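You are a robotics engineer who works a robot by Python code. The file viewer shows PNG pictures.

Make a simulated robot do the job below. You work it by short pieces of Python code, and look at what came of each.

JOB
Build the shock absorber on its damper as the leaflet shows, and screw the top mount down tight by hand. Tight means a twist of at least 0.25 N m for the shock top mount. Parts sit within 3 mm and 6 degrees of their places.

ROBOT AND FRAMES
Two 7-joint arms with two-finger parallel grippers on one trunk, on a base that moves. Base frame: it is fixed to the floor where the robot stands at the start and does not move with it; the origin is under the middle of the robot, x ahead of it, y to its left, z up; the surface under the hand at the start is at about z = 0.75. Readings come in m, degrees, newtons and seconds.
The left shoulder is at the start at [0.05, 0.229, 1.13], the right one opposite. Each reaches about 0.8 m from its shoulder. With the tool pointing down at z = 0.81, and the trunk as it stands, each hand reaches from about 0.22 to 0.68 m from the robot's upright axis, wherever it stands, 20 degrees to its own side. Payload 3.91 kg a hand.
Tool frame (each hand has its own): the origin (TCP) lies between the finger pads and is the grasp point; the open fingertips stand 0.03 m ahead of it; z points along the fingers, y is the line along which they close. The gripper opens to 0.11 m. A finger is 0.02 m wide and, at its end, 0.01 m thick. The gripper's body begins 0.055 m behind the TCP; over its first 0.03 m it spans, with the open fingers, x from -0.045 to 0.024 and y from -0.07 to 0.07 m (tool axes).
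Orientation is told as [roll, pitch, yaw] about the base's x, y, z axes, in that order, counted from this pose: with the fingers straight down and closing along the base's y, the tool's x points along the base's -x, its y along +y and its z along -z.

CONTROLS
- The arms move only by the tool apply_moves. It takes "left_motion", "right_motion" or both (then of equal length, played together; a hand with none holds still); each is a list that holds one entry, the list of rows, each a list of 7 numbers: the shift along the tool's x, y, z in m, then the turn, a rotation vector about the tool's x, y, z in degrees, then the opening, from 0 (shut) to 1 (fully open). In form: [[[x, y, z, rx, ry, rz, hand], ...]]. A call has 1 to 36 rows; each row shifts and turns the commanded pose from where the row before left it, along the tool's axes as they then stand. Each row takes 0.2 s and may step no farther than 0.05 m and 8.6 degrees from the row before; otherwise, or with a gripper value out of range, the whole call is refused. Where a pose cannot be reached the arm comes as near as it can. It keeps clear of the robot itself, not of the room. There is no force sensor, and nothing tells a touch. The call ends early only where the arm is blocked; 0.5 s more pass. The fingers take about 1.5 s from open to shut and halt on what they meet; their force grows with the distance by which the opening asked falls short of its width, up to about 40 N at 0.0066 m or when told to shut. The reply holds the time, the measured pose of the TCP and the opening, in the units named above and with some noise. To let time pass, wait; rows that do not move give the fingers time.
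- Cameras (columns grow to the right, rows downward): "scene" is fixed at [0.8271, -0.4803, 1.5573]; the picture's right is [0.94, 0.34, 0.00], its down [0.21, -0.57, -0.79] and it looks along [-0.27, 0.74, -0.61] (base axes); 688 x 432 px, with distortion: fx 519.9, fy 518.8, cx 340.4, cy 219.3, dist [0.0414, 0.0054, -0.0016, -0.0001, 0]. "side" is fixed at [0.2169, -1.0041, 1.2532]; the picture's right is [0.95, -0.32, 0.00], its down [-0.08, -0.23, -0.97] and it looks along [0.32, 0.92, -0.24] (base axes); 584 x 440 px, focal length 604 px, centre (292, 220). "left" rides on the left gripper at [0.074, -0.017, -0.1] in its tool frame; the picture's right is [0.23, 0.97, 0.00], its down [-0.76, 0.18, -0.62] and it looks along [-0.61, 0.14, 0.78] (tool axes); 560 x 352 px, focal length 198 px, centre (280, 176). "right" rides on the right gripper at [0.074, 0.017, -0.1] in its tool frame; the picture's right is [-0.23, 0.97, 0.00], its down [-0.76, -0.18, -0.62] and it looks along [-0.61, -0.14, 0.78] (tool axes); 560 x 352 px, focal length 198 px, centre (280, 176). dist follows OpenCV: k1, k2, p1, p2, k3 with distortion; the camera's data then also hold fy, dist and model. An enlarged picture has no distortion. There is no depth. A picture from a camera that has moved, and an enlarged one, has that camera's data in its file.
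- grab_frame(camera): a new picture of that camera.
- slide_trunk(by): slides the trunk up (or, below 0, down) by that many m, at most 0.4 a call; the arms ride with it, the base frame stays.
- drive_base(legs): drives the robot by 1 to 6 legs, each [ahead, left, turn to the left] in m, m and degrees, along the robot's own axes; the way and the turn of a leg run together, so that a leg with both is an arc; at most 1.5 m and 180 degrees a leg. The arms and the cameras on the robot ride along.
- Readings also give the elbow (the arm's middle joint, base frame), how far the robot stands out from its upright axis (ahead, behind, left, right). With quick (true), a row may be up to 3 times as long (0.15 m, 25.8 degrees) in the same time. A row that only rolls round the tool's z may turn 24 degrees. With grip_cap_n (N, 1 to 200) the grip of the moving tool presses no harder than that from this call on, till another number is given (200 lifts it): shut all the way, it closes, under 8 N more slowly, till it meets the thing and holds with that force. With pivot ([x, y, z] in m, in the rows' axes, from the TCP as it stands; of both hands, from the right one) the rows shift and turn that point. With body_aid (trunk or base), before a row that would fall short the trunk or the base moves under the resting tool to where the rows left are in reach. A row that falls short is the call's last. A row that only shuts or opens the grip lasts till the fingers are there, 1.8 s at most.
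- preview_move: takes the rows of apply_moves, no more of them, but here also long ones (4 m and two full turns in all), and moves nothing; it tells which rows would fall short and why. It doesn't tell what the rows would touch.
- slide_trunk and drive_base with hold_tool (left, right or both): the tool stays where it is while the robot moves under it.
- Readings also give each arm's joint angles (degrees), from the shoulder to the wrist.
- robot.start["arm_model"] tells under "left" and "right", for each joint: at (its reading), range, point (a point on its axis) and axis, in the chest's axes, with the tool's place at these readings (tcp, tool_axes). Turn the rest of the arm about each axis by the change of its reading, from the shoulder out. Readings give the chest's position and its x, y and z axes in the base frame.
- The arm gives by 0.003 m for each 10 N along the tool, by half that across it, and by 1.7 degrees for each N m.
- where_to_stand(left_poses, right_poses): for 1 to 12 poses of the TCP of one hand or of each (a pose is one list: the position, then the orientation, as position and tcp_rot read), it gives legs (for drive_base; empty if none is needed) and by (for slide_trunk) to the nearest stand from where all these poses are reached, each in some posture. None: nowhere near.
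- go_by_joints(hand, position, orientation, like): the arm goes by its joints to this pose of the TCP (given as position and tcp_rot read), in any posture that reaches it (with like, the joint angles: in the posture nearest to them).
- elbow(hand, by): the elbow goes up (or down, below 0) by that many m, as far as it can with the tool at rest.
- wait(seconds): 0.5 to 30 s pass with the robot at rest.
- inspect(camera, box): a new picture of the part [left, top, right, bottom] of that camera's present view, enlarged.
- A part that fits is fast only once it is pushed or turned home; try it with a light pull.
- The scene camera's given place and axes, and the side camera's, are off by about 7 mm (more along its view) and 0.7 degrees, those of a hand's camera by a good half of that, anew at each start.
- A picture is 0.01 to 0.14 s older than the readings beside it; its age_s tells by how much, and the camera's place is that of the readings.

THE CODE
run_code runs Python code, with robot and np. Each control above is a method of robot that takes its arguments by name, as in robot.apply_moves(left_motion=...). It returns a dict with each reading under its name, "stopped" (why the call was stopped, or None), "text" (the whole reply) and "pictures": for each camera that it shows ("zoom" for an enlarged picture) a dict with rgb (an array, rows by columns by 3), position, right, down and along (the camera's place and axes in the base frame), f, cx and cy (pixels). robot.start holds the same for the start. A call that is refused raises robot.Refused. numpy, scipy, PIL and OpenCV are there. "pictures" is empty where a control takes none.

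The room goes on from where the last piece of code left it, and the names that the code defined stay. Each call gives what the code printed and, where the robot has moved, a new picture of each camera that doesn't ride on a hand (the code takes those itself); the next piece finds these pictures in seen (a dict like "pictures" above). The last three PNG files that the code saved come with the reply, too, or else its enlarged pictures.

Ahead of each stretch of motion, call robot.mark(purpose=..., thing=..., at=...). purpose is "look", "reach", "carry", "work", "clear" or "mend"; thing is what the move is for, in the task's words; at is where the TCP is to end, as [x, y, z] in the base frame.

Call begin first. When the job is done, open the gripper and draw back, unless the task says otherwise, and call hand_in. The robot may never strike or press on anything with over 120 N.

Request:
begin()

```text
The code runs in /workdir/runs/start0.
time_s: 0.0
left_position: [0.2825, 0.3467, 1.2144]
left_tcp_rot: [-0.1, -0.1, 0.2]
left_width: 0.1102
left_joint angles: [13.7, 126.8, 18.8, 110.9, 137.2, -103.5, 28.8]
left_elbow: [0.0243, 0.4724, 1.3202]
right_position: [0.4158, 0.0042, 1.1916]
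right_tcp_rot: [0.0, 0.0, 0.0]
right_width: 0.1098
right_joint angles: [111.5, 8.2, -71.1, 77.3, -72.2, 115.0, -103.3]
right_elbow: [0.3332, -0.2549, 1.2476]
trunk travel left (down, up): [-0.35, 0.153]
robot x, y, heading: [0.0013, -0.0031, 0.0]
stands out: [0.461, 0.295, 0.547, 0.322]
chest position: [-0.0002, -0.0001, 1.1298]
chest axes: [[1.0, 0.0, 0.0], [0.0, 1.0, 0.0], [0.0, 0.0, 1.0]]
at 0 s; pictures: scene, side
```

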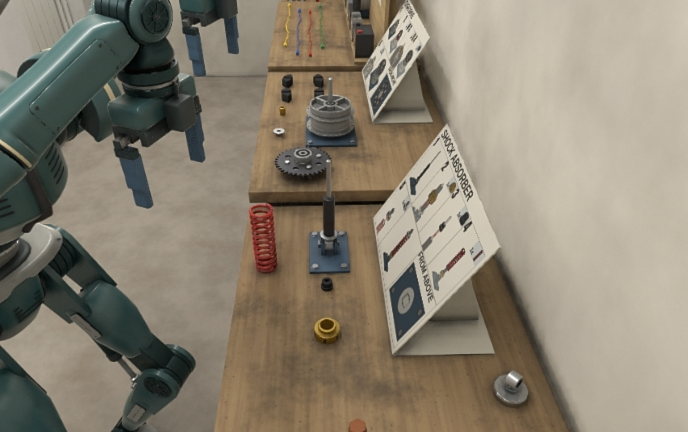

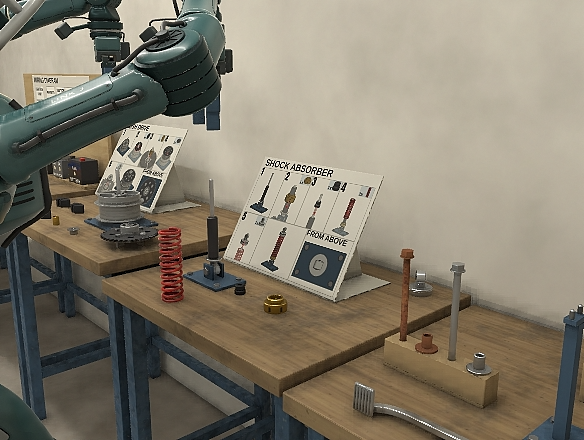

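```python
from PIL import Image
import cv2
def save(p,n): Image.fromarray(p['rgb']).save(n)
print(robot.start.keys())
print(robot.start['arm_model'])
r=robot.inspect(camera='side',box=[220,150,390,305]); save(r['pictures']['zoom'],'a.png'); print(r['text']); print({k:v for k,v in r['pictures']['zoom'].items() if k!='rgb'}, r['pictures']['zoom']['rgb'].shape)
r=robot.inspect(camera='scene',box=[360,115,510,365]); save(r['pictures']['zoom'],'b.png')
r=robot.grab_frame(camera='right'); save(r['pictures']['right'],'c.png'); print(r['text'])
```

```text
dict_keys(['stopped', 'text', 'time_s', 'left_position', 'left_tcp_rot', 'left_width', 'left_joint angles', 'left_elbow', 'right_position', 'right_tcp_rot', 'right_width', 'right_joint angles', 'right_elbow', 'trunk travel left (down, up)', 'robot x, y, heading', 'stands out', 'chest position', 'chest axes', 'pictures', 'arm_model'])
{'left': {'at': [13.65, 126.85, 18.82, 110.92, 137.22, -103.5, 28.78], 'range': [[-66.0, 170.0], [-23.0, 147.0], [-147.0, 147.0], [2.0, 144.0], [-164.0, 164.0], [-115.0, 115.0], [-172.0, 172.0]], 'point': [[0.05, 0.1646, 0.0], [0.05, 0.229, 0.0], [0.0368, 0.3034, 0.0542], [0.0233, 0.4732, 0.1901], [0.1087, 0.442, 0.227], [0.2826, 0.3468, 0.2749], [0.2827, 0.3468, 0.2199]], 'axis': [[0.0, -1.0, 0.0], [0.9717, 0.0, 0.236], [0.1415, -0.8002, -0.5828], [0.4923, 0.5677, -0.6599], [-0.8528, 0.4664, -0.235], [-0.4798, -0.8774, -0.0004], [-0.0015, 0.0004, 1.0]], 'slides': [False, False, False, False, False, False, False], 'tcp': [0.2829, 0.3468, 0.0849], 'tool_axes': [[-1.0, -0.0019, -0.0015], [-0.0019, 1.0, -0.0004], [0.0015, -0.0004, -1.0]]}, 'right': {'at': [111.49, 8.16, -71.09, 77.29, -72.24, 114.98, -103.34], 'range': [[-66.0, 170.0], [-23.0, 147.0], [-147.0, 147.0], [2.0, 144.0], [-164.0, 164.0],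 [-115.0, 115.0], [-172.0, 172.0]], 'point': [[0.05, -0.1646, 0.0], [0.05, -0.229, 0.0], [0.1357, -0.2422, 0.0337], [0.3356, -0.2543, 0.1195], [0.3736, -0.1765, 0.1655], [0.4162, 0.0035, 0.2516], [0.4162, 0.0035, 0.1966]], 'axis': [[0.0, -1.0, 0.0], [0.3664, 0.0, -0.9305], [0.921, -0.142, 0.3627], [-0.3895, -0.3208, 0.8634], [0.2087, 0.8823, 0.422], [-0.9731, 0.2302, -0.0001], [0.0, -0.0003, -1.0]], 'slides': [False, False, False, False, False, False, False], 'tcp': [0.4162, 0.0034, 0.0616], 'tool_axes': [[-1.0, -0.0005, 0.0], [-0.0005, 1.0, -0.0003], [0.0, -0.0003, -1.0]]}}
2.84 times; it has an f, cx and cy of its own
{'position': array([ 0.2169, -1.0041,  1.2532]), 'right': array([ 0.9458, -0.3248,  0.    ]), 'down': array([-0.0787, -0.2293, -0.9702]), 'along': array([ 0.3151,  0.9176, -0.2425]), 'f': 1715.8, 'cx': 255.1, 'cy': 198.7, 'age_s': 0.042} (440, 584, 3)
taken
at 0 s; pictures: a.png, b.png, c.png
```

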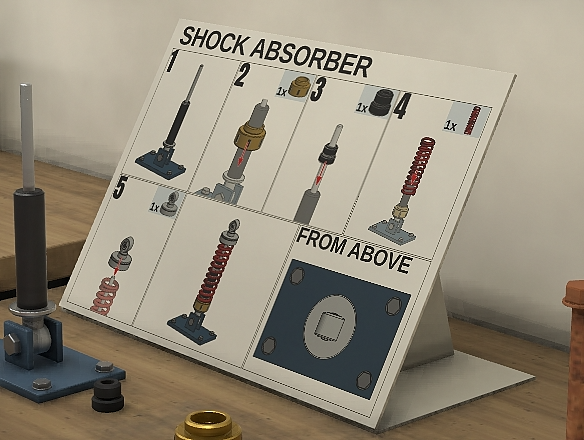

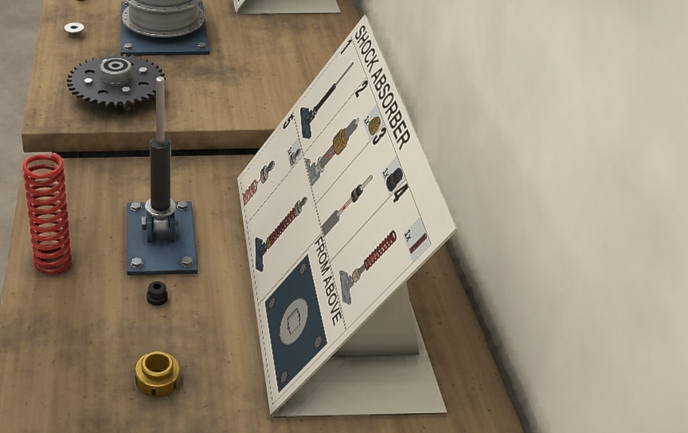

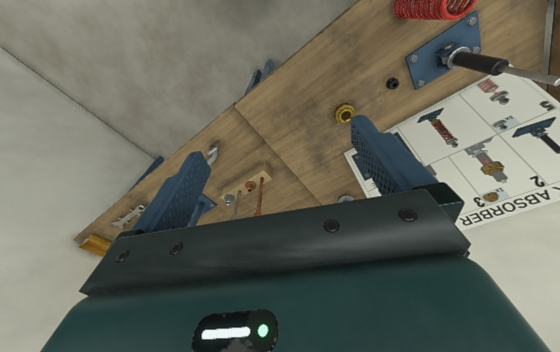

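```python
def zoom(cam,box,n,scale=1.6):
    r=robot.inspect(camera=cam,box=box); p=r['pictures']['zoom']
    im=Image.fromarray(p['rgb']); 
    if scale!=1: im=im.resize((int(im.width*scale),int(im.height*scale)),Image.BICUBIC)
    im.save(n); return p
p=zoom('side',[245,160,335,228],'a.png',2)
p=zoom('side',[300,168,385,240],'b.png',2)
p=zoom('side',[222,205,318,282],'c.png',2)
```

```text
at 0 s; pictures: a.png, b.png, c.png
```

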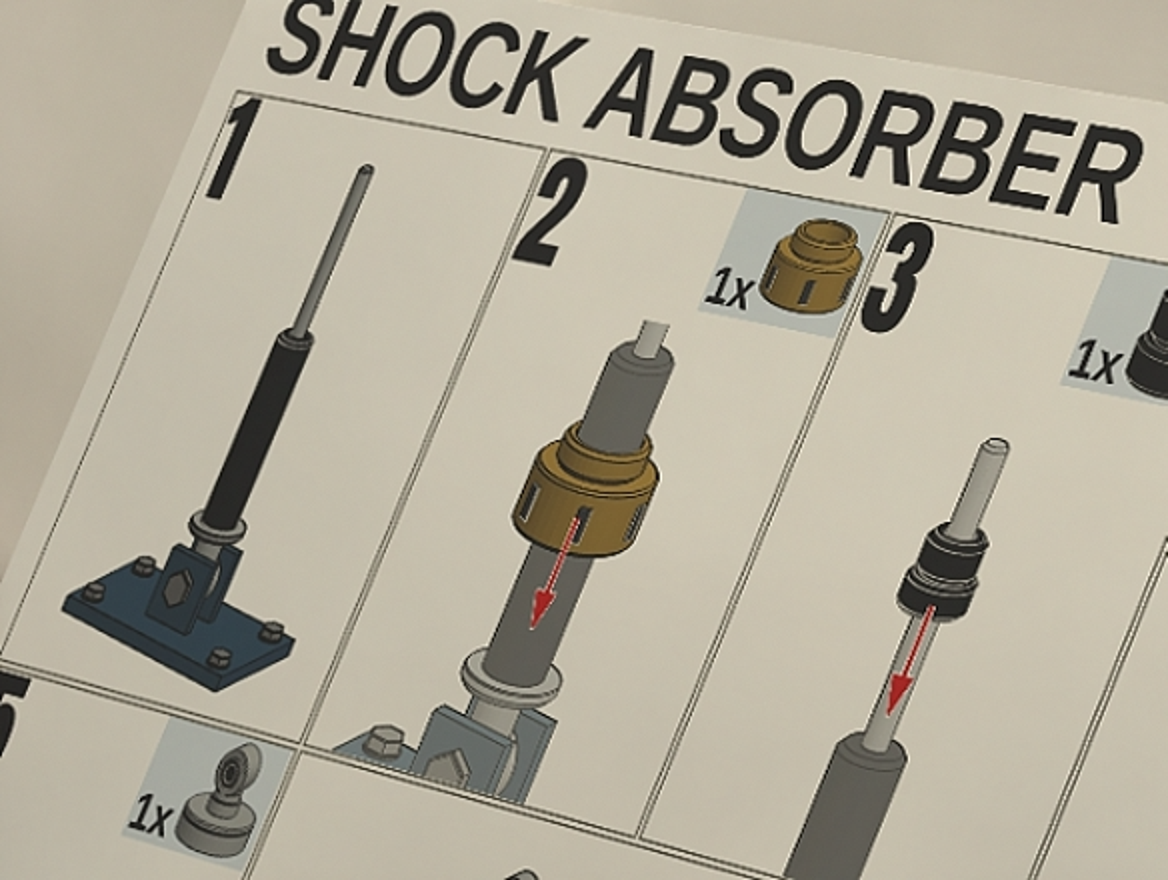

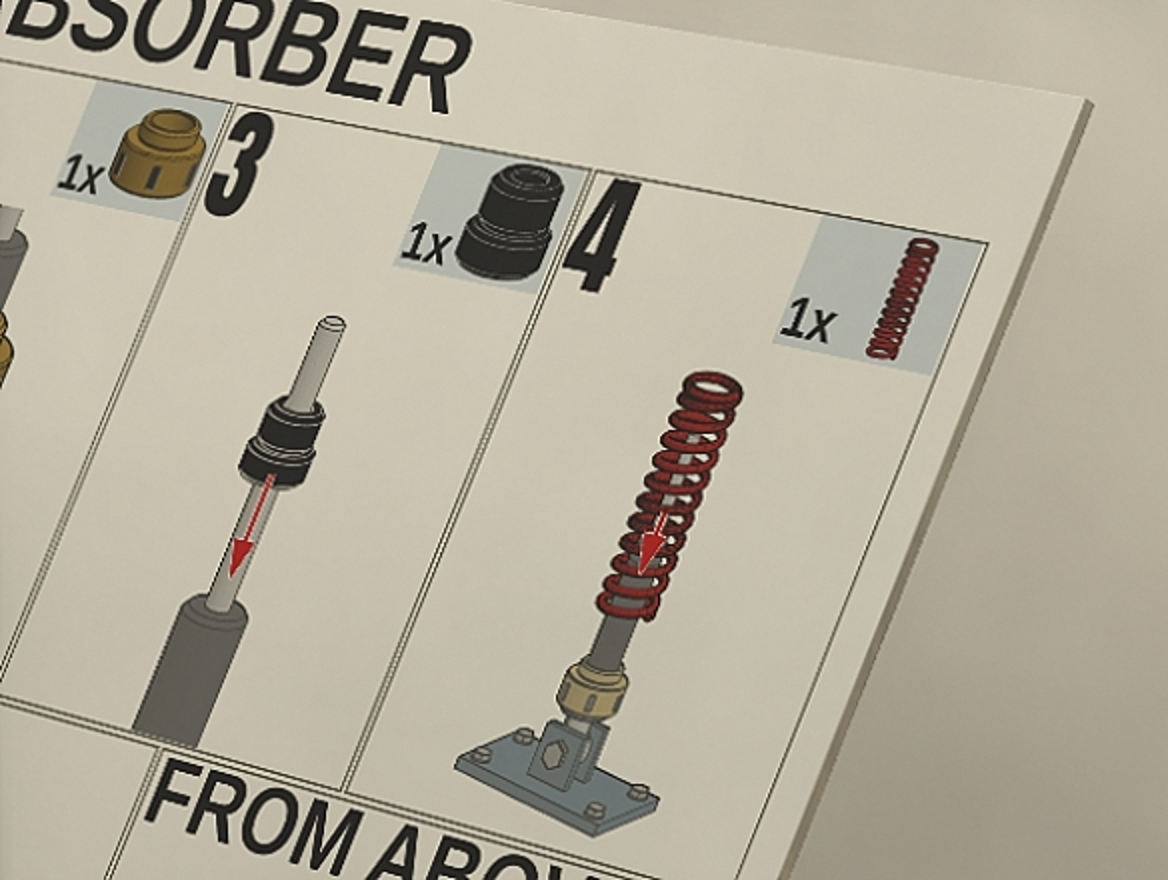

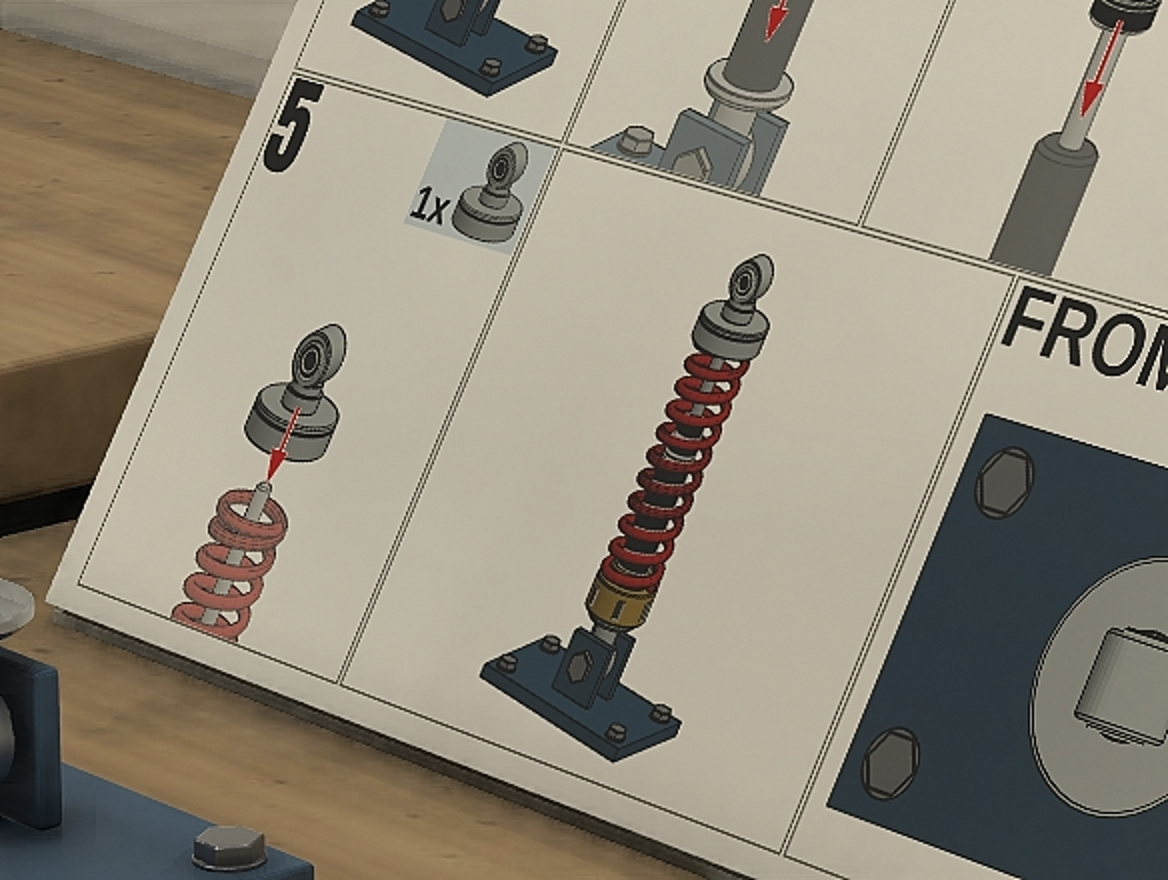

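```python
p=zoom('side',[285,226,375,298],'a.png',2)
zs1=zoom('side',[150,170,310,320],'b.png',2)
zc1=zoom('scene',[235,150,385,350],'c.png',2)
```

```text
at 0 s; pictures: a.png, b.png, c.png
```

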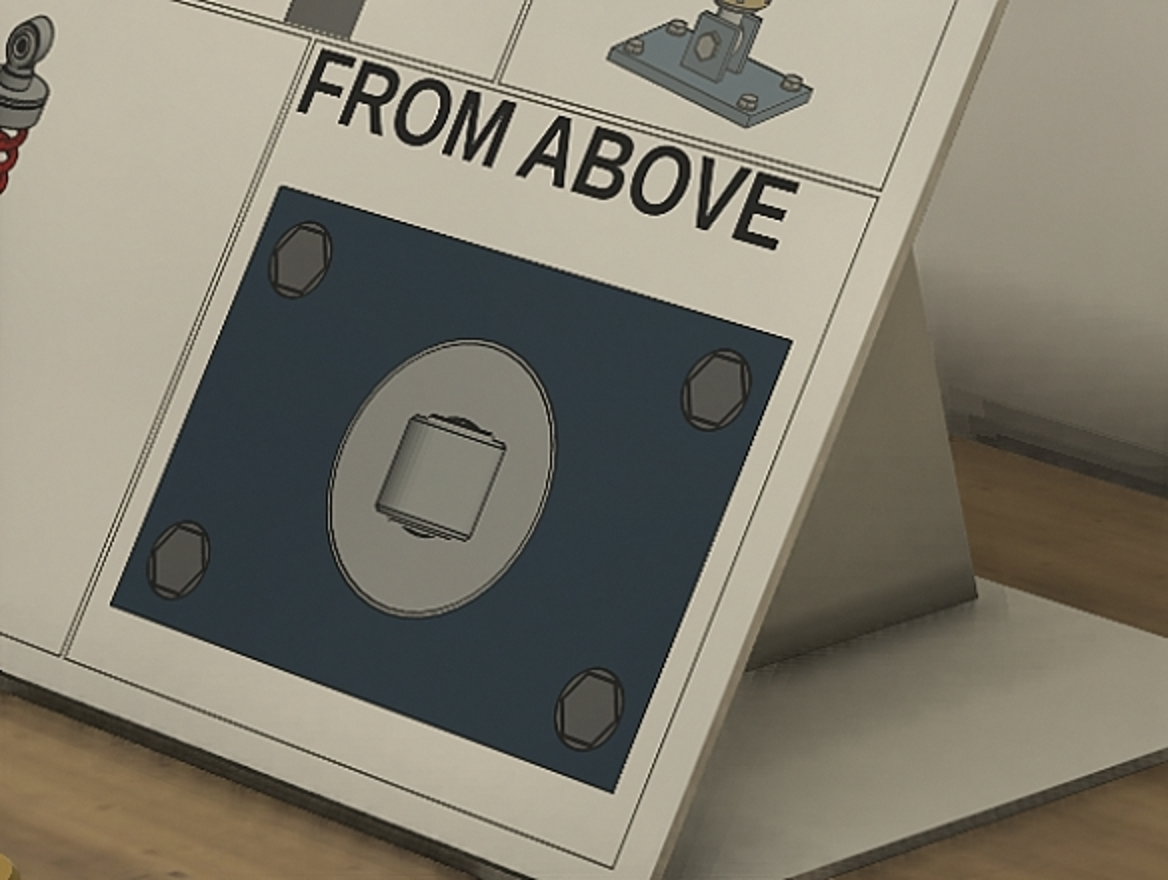

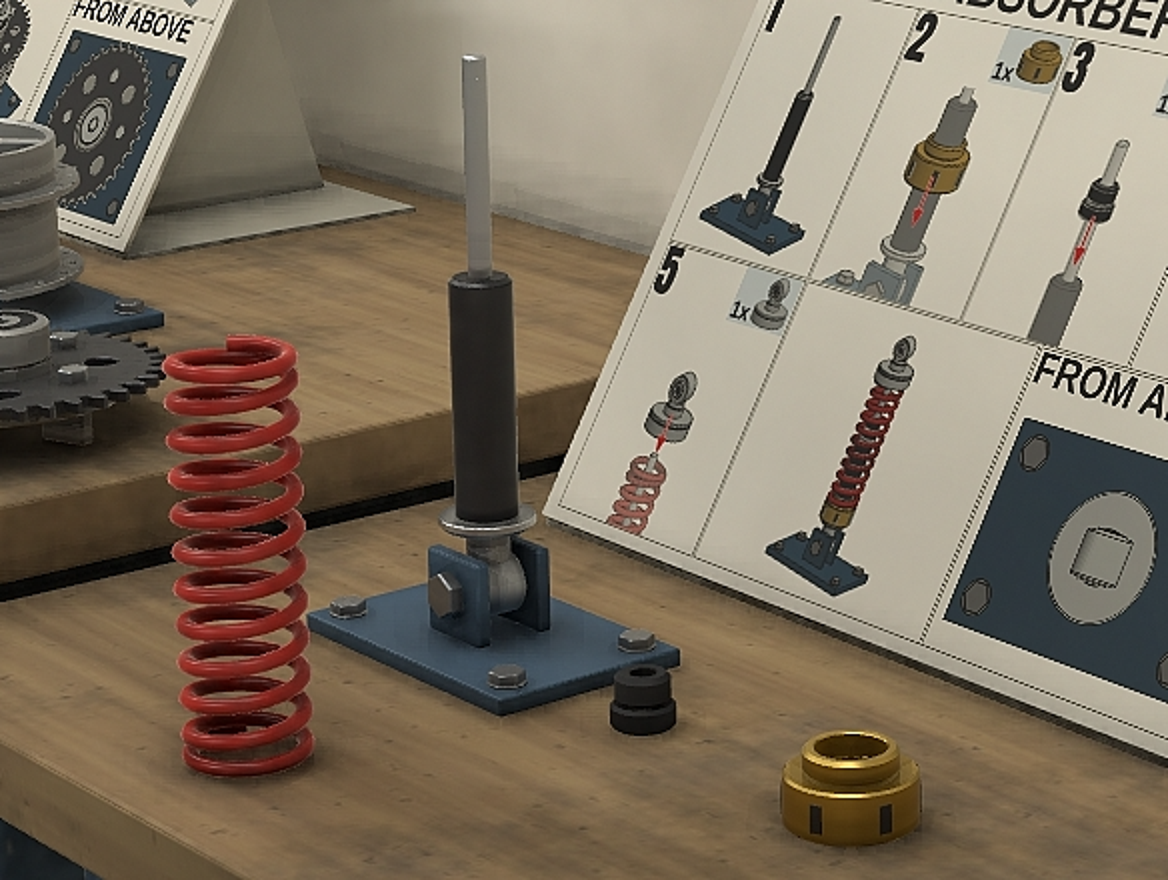

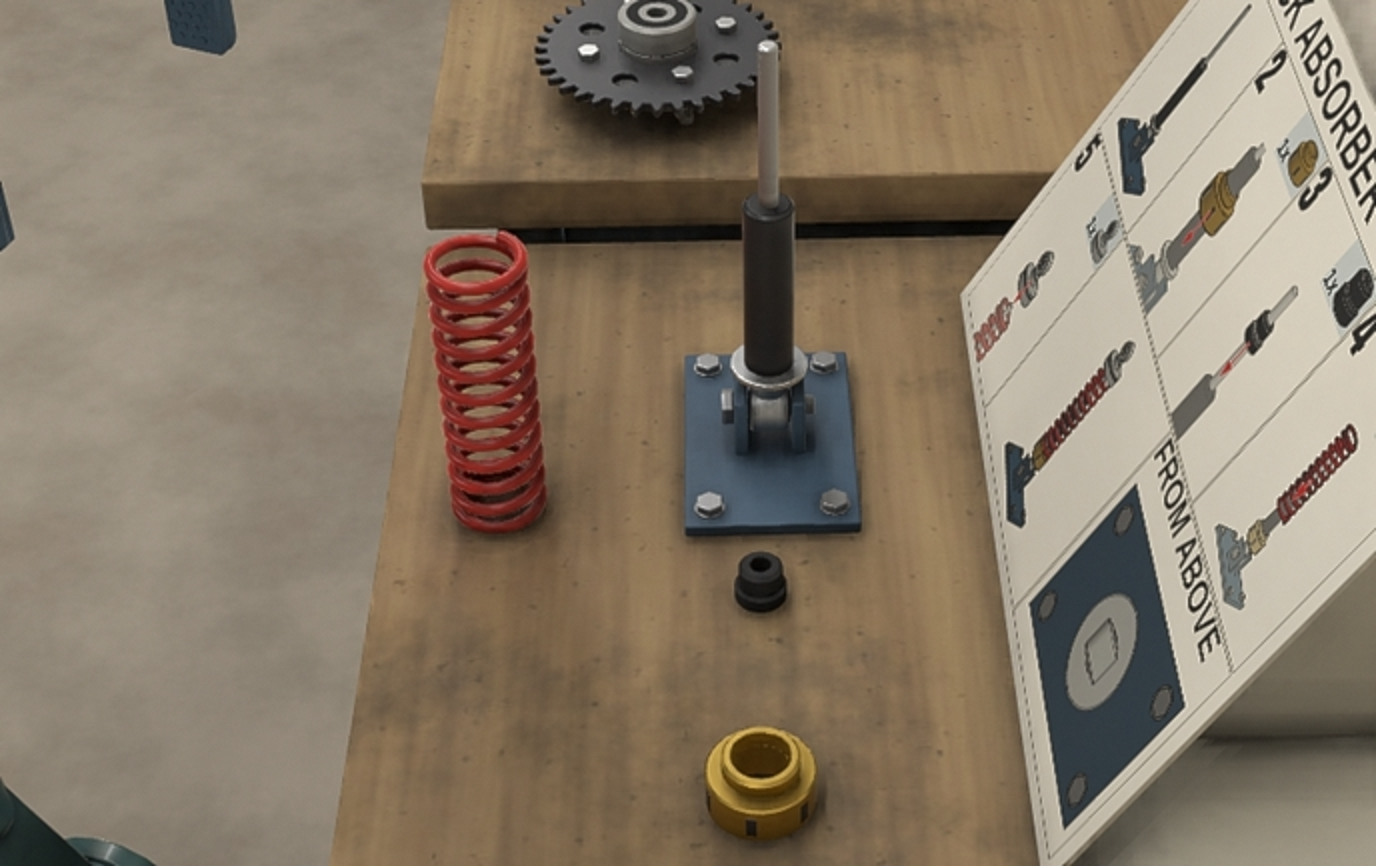

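```python
Z={}
Z['mt_c']=zoom('scene',[460,355,574,427],'a.png',2)
Z['mt_s']=zoom('side',[375,250,472,323],'b.png',2)
Z['all_s']=zoom('side',[300,200,584,440],'c.png',2)
for k in Z: print(k,{a:b for a,b in Z[k].items() if a!='rgb'})
```

```text
mt_c {'position': array([ 0.8271, -0.4803,  1.5573]), 'right': array([0.9387, 0.3446, 0.    ]), 'down': array([ 0.2103, -0.5728, -0.7922]), 'along': array([-0.273 ,  0.7437, -0.6102]), 'f': 3131.0, 'cx': -709.9, 'cy': -812.2, 'age_s': 0.046}
mt_s {'position': array([ 0.2169, -1.0041,  1.2532]), 'right': array([ 0.9458, -0.3248,  0.    ]), 'down': array([-0.0787, -0.2293, -0.9702]), 'along': array([ 0.3151,  0.9176, -0.2425]), 'f': 3639.1, 'cx': -499.7, 'cy': -180.4, 'age_s': 0.042}
all_s {'position': array([ 0.2169, -1.0041,  1.2532]), 'right': array([ 0.9458, -0.3248,  0.    ]), 'down': array([-0.0787, -0.2293, -0.9702]), 'along': array([ 0.3151,  0.9176, -0.2425]), 'f': 1108.1, 'cx': 48.7, 'cy': 36.7, 'age_s': 0.042}
at 0 s; pictures: a.png, b.png, c.png
```

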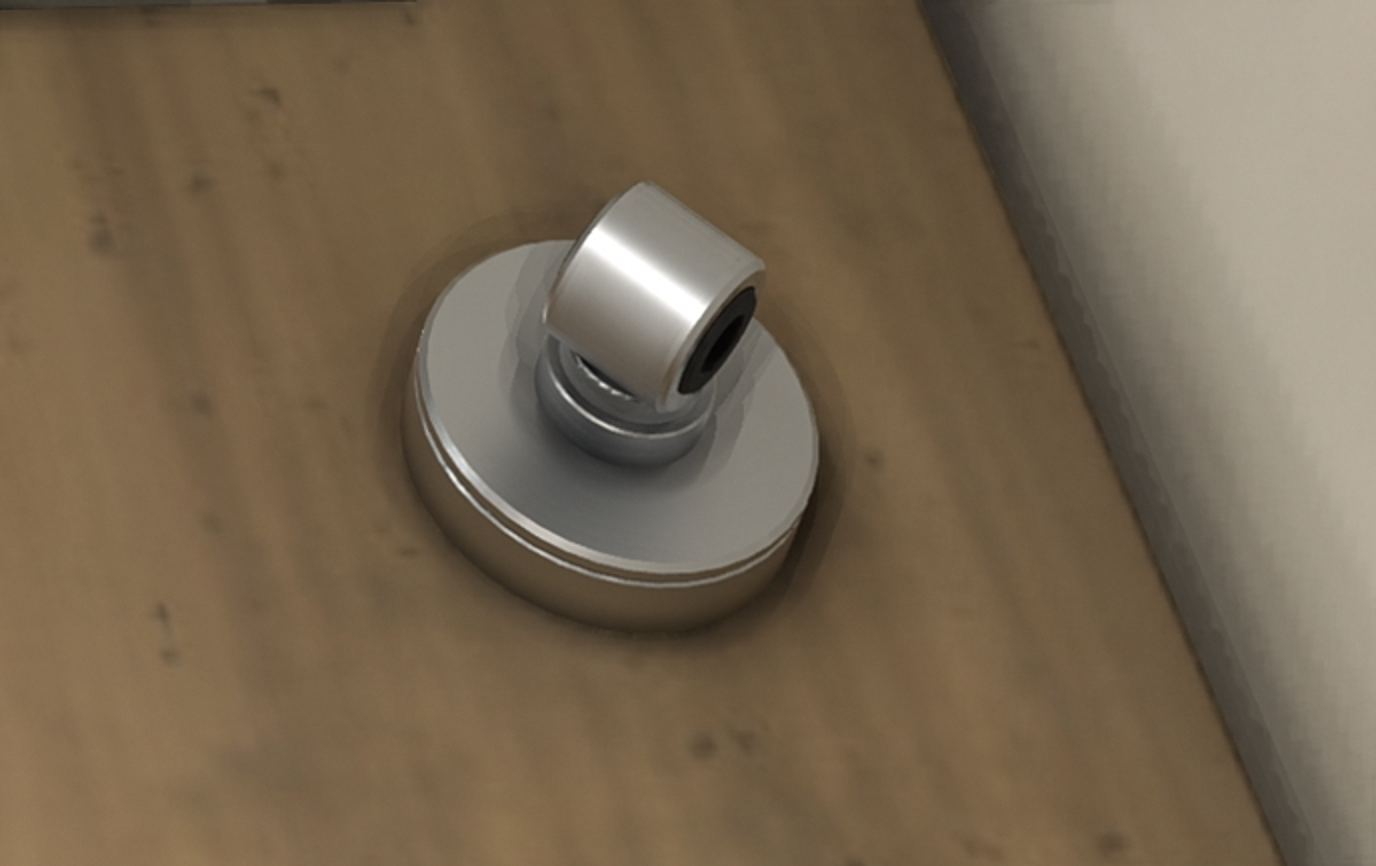

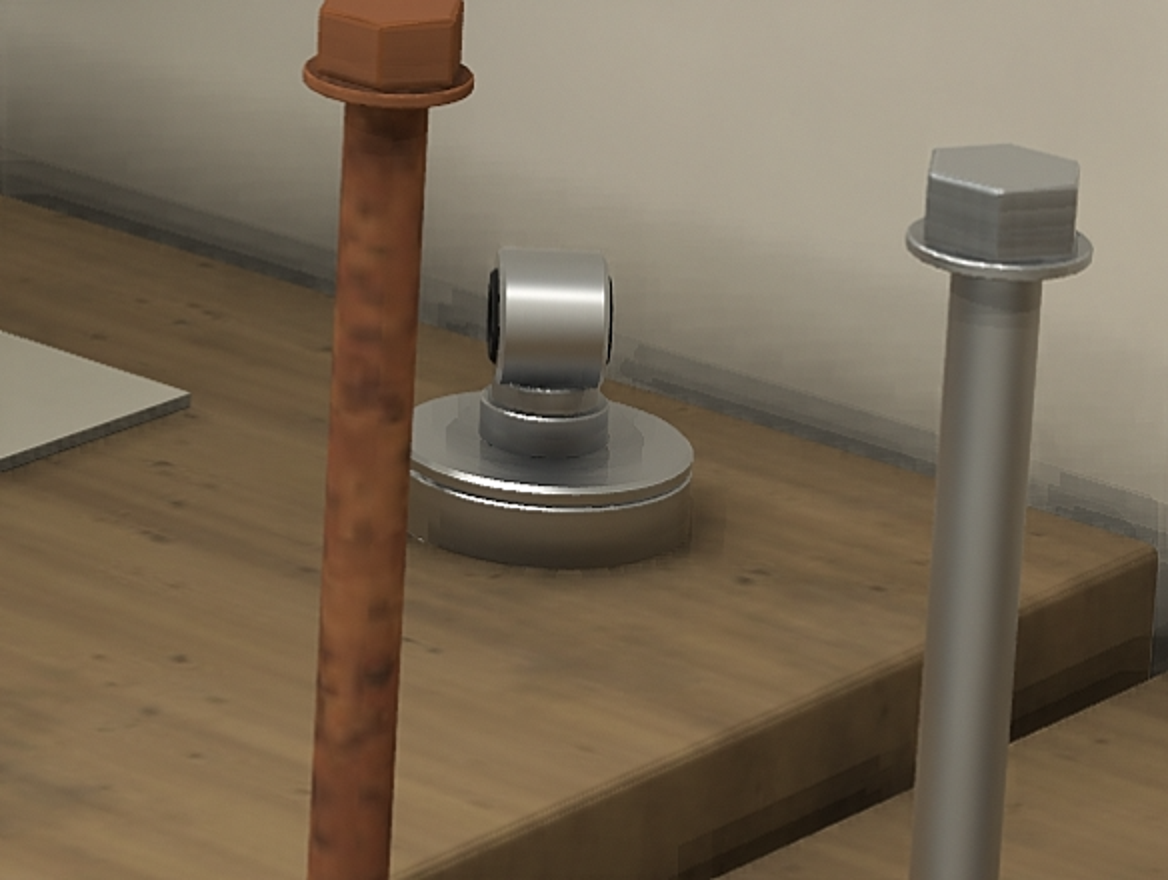

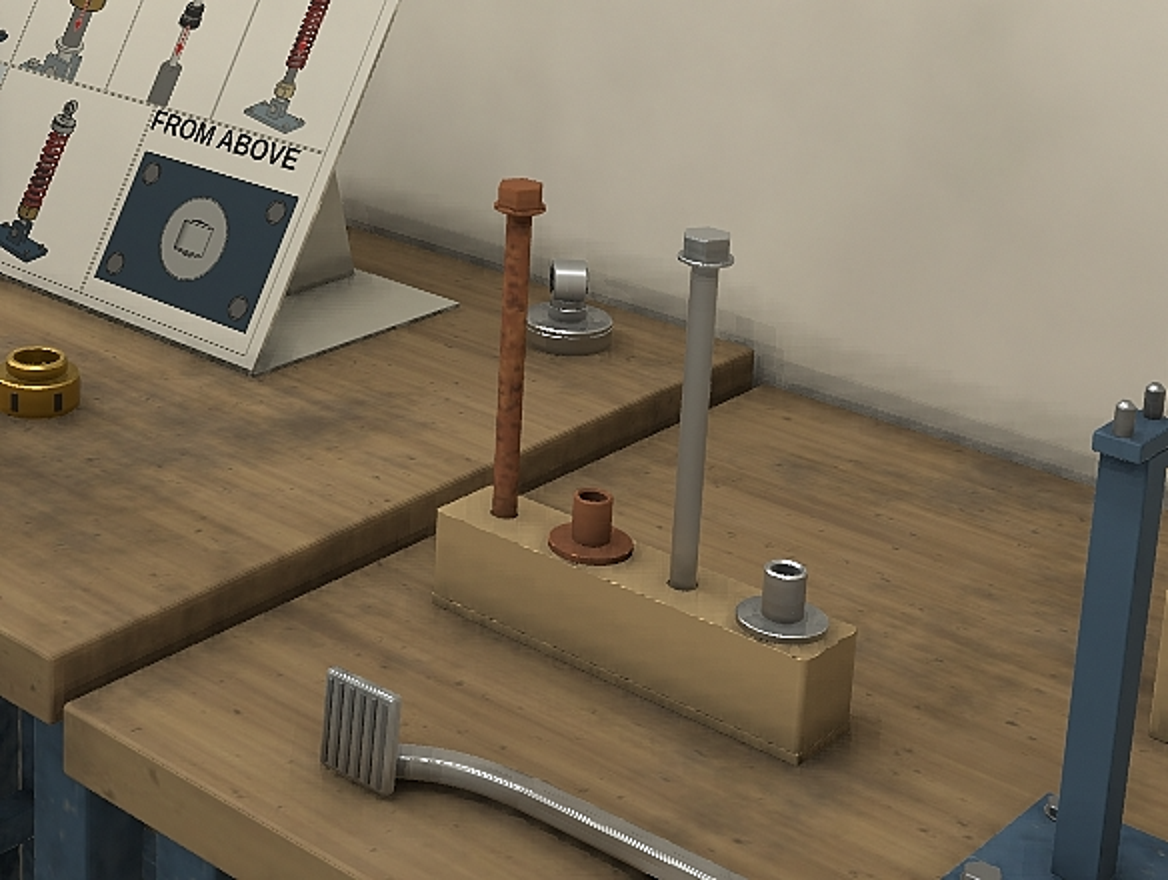

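```python
Z['cb_c']=zoom('scene',[270,272,384,344+4],'a.png',2)
Z['cb_s']=zoom('side',[205,250,302,323],'b.png',2)
Z['dm_s']=zoom('side',[150,172,280,310],'c.png',2)
for k in Z: print(k,{a:b for a,b in Z[k].items() if a in('f','cx','cy')})
print({a:b for a,b in zs1.items() if a in('f','cx','cy')},{a:b for a,b in zc1.items() if a in('f','cx','cy')})
```

```text
mt_c {'f': 3131.0, 'cx': -709.9, 'cy': -812.2}
mt_s {'f': 3639.1, 'cx': -499.7, 'cy': -180.4}
all_s {'f': 1108.1, 'cx': 48.7, 'cy': 36.7}
cb_c {'f': 2961.9, 'cx': 420.1, 'cy': -300.7}
cb_s {'f': 3639.1, 'cx': 523.8, 'cy': -180.4}
dm_s {'f': 1927.2, 'cx': 537.5, 'cy': 153.0}
{'f': 1773.0, 'cx': 473.9, 'cy': 146.7} {'f': 1125.2, 'cx': 409.4, 'cy': 150.0}
at 0 s; pictures: a.png, b.png, c.png
```

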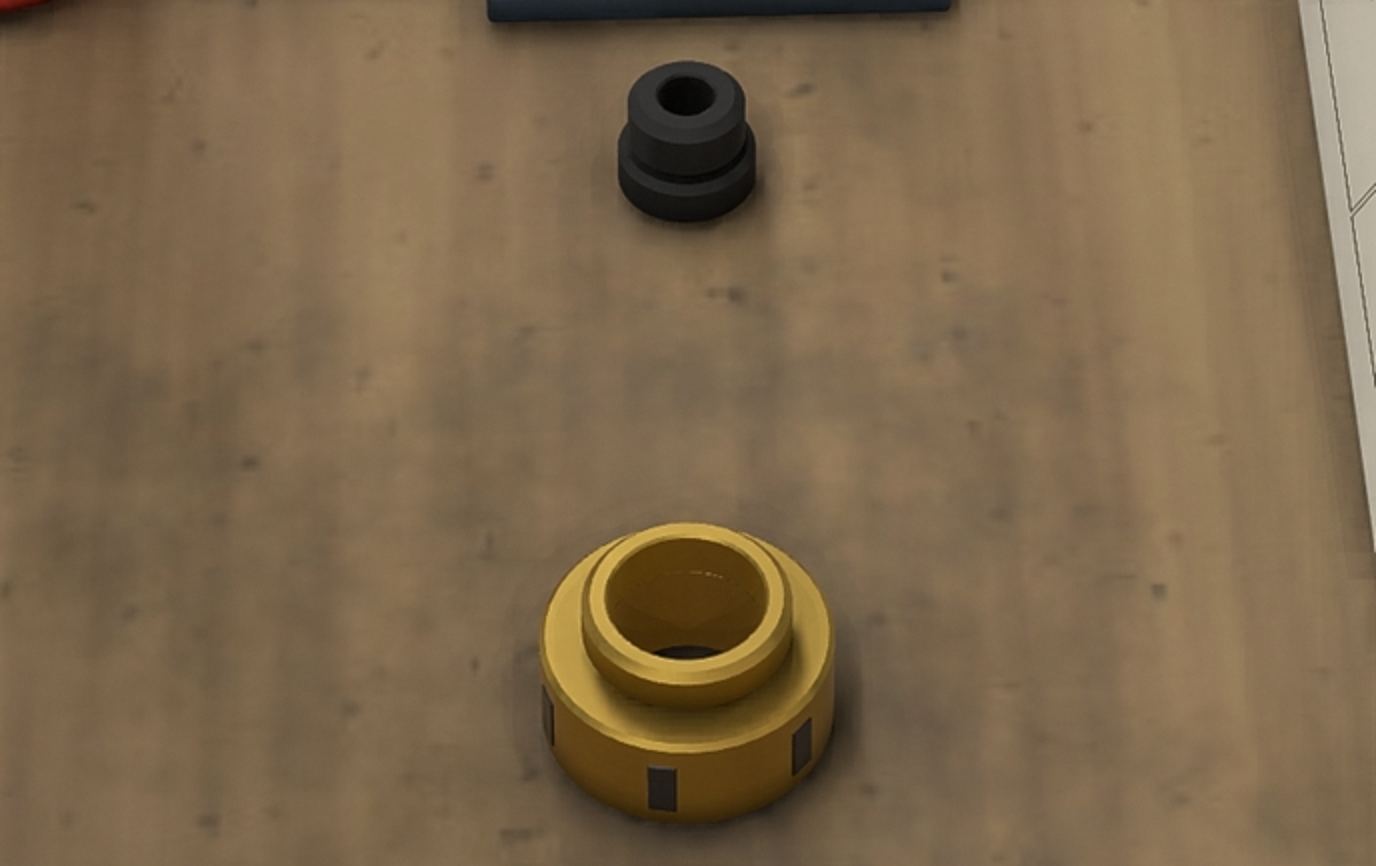

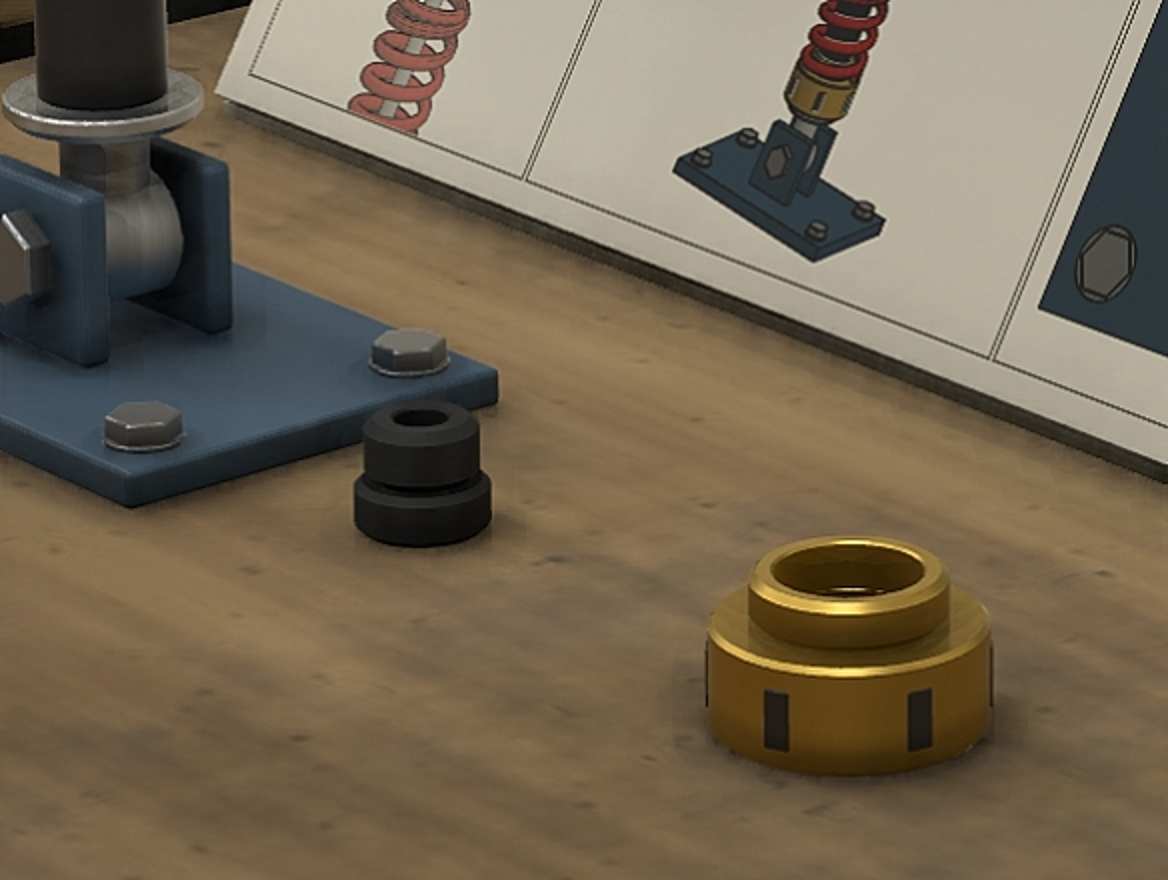

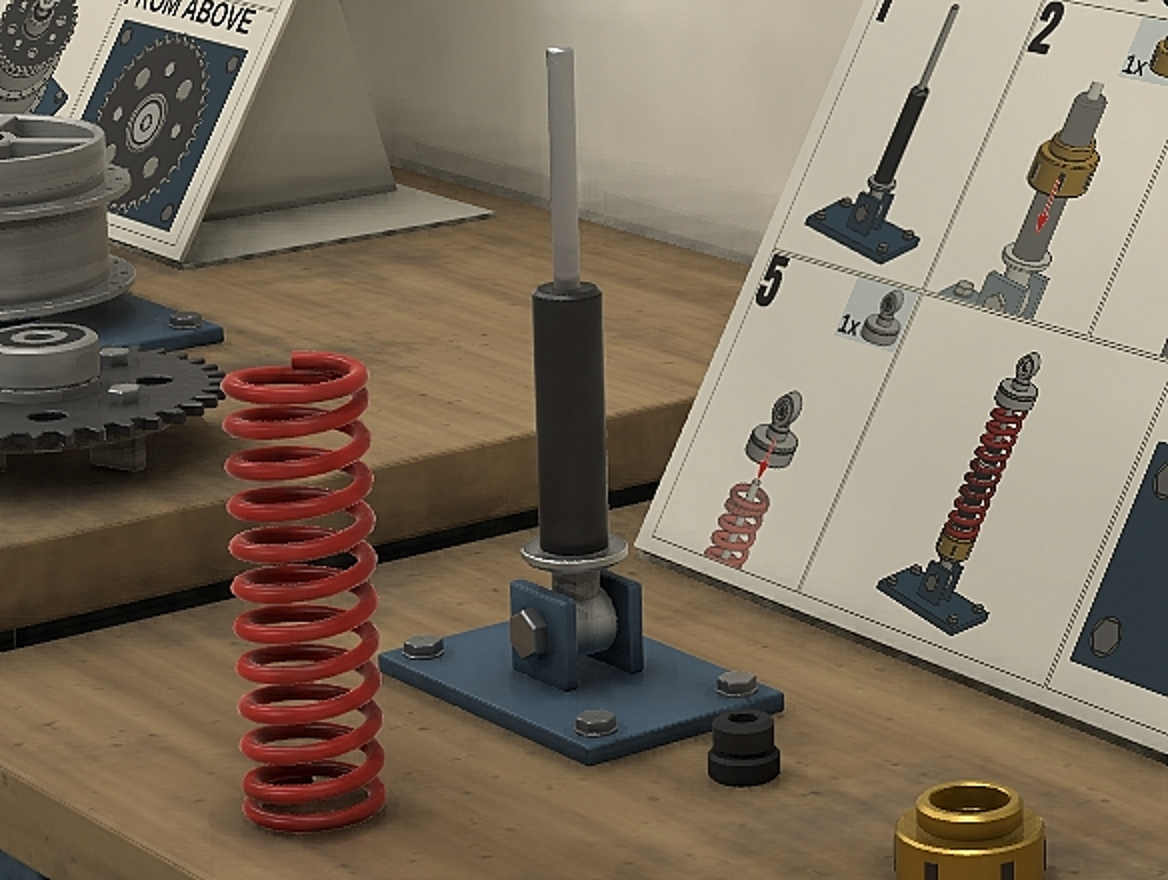

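```python
def ray(p,u,v,s=1):
    u=u/s; v=v/s
    d=np.array(p['along'])+np.array(p['right'])*(u-p['cx'])/p['f']+np.array(p['down'])*(v-p['cy'])/p['f']
    return np.array(p['position'],float), d/np.linalg.norm(d)
def tri(*rs):
    A=np.zeros((3,3));b=np.zeros(3)
    for o,d in rs:
        M=np.eye(3)-np.outer(d,d);A+=M;b+=M@o
    x=np.linalg.solve(A,b)
    return x,[round(float(np.linalg.norm(np.cross(x-o,d))),4) for o,d in rs]
def onz(r,z):
    o,d=r; return o+d*(z-o[2])/d[2]
def proj(p,X,s=1):
    d=np.asarray(X,float)-np.array(p['position']); z=d@np.array(p['along'])
    return np.stack([(p['cx']+p['f']*(d@np.array(p['right']))/z)*s,(p['cy']+p['f']*(d@np.array(p['down']))/z)*s],-1)
def depth(p,X): return (np.asarray(X)-np.array(p['position']))@np.array(p['along'])
np.set_printoptions(precision=4,suppress=True)
P={}
pairs={
'collar_top':((Z['cb_c'],687,598),(Z['cb_s'],848,569)),
'bump_top':((Z['cb_c'],686,95),(Z['cb_s'],421,417)),
'rod_top':((zc1,768,46),(Z['dm_s'],559,49)),
'body_top':((zc1,769,204),(Z['dm_s'],566,290)),
'flange':((zc1,769,365),(Z['dm_s'],574,549)),
'spring_top':((zc1,476,262),(Z['dm_s'],295,374)),
'spring_bot':((zc1,499,500),(Z['dm_s'],314,808)),
'bolt_fl':((zc1,709,501),(Z['dm_s'],596,717)),
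'bolt_fr':((zc1,835,499),(Z['dm_s'],737,679)),
'bolt_bl':((zc1,707,361),(Z['dm_s'],423,642)),
'plate_corner_bot':((Z['cb_c'],489,22),(Z['cb_s'],131,507)),
'plate_corner2_bot':((Z['cb_c'],951,10),(Z['cb_s'],497,402)),
'mount_disc':((Z['mt_c'],620,404),(Z['mt_s'],546,440)),
'mount_eye':((Z['mt_c'],655,295),(Z['mt_s'],552,318)),
}
for k,(a,b) in pairs.items():
    x,e=tri(ray(*a,2),ray(*b,2));P[k]=x
    print(k,x,e, 'mm/px', depth(a[0],x)/a[0]['f']/2*1000, depth(b[0],x)/b[0]['f']/2*1000)
```

```text
collar_top [0.5724 0.1386 0.7865] [0.0, 0.0] mm/px 0.16884389618951634 0.17501120743768167
bump_top [0.5255 0.2581 0.7789] [0.0002, 0.0002] mm/px 0.1867814664417191 0.18829320259550902
rod_top [0.4894 0.3707 1.0032] [0.0005, 0.0005] mm/px 0.4724586408823405 0.36530603387068356
body_top [0.4889 0.3697 0.9127] [0.0004, 0.0004] mm/px 0.4967088944711704 0.37071314308741377
flange [0.4885 0.3662 0.8128] [0.0003, 0.0003] mm/px 0.5227105981170028 0.37613660352948836
spring_top [0.3761 0.2735 0.9149] [0.0005, 0.0005] mm/px 0.47798428193579134 0.3384426721082534
spring_bot [0.3743 0.2727 0.7597] [0.0015, 0.0015] mm/px 0.5200517949573932 0.3478784729131639
bolt_fl [0.4808 0.3002 0.7703] [0.0005, 0.0005] mm/px 0.5133385014484131 0.3624612168682646
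bolt_fr [0.5401 0.3257 0.769 ] [0.0, 0.0] mm/px 0.5149279215822072 0.37346750454778405
bolt_bl [0.436  0.406  0.7694] [0.0005, 0.0005] mm/px 0.5539908340688846 0.38405564840482065
plate_corner_bot [0.4745 0.2828 0.7585] [0.0004, 0.0004] mm/px 0.1943385775192647 0.1898841952449409
plate_corner2_bot [0.5564 0.3195 0.7567] [0.0003, 0.0003] mm/px 0.19535332653833787 0.19811478892070764
mount_disc [0.9173 0.1294 0.7712] [0.0019, 0.0019] mm/px 0.14508437737654917 0.18929366563144645
mount_eye [0.9176 0.1307 0.7953] [0.0016, 0.0016] mm/px 0.142875285661722 0.18866159186410578
at 0 s; pictures: none, as the robot has not moved
```

```python
Z['h_c']=zoom('scene',[60,0,260,220],'a.png',2)
Z['h_s']=zoom('side',[40,0,260,166],'b.png',2)
Z['b_c']=zoom('scene',[0,200,300,432],'c.png',2)
for k in ['h_c','h_s','b_c']: print(k,{a:b for a,b in Z[k].items() if a in('f','cx','cy')})
```

```text
h_c {'f': 1031.4, 'cx': 690.2, 'cy': 431.3}
h_s {'f': 1602.1, 'cx': 668.4, 'cy': 583.1}
b_c {'f': 973.6, 'cx': 651.5, 'cy': 36.1}
at 0 s; pictures: a.png, b.png, c.png
```

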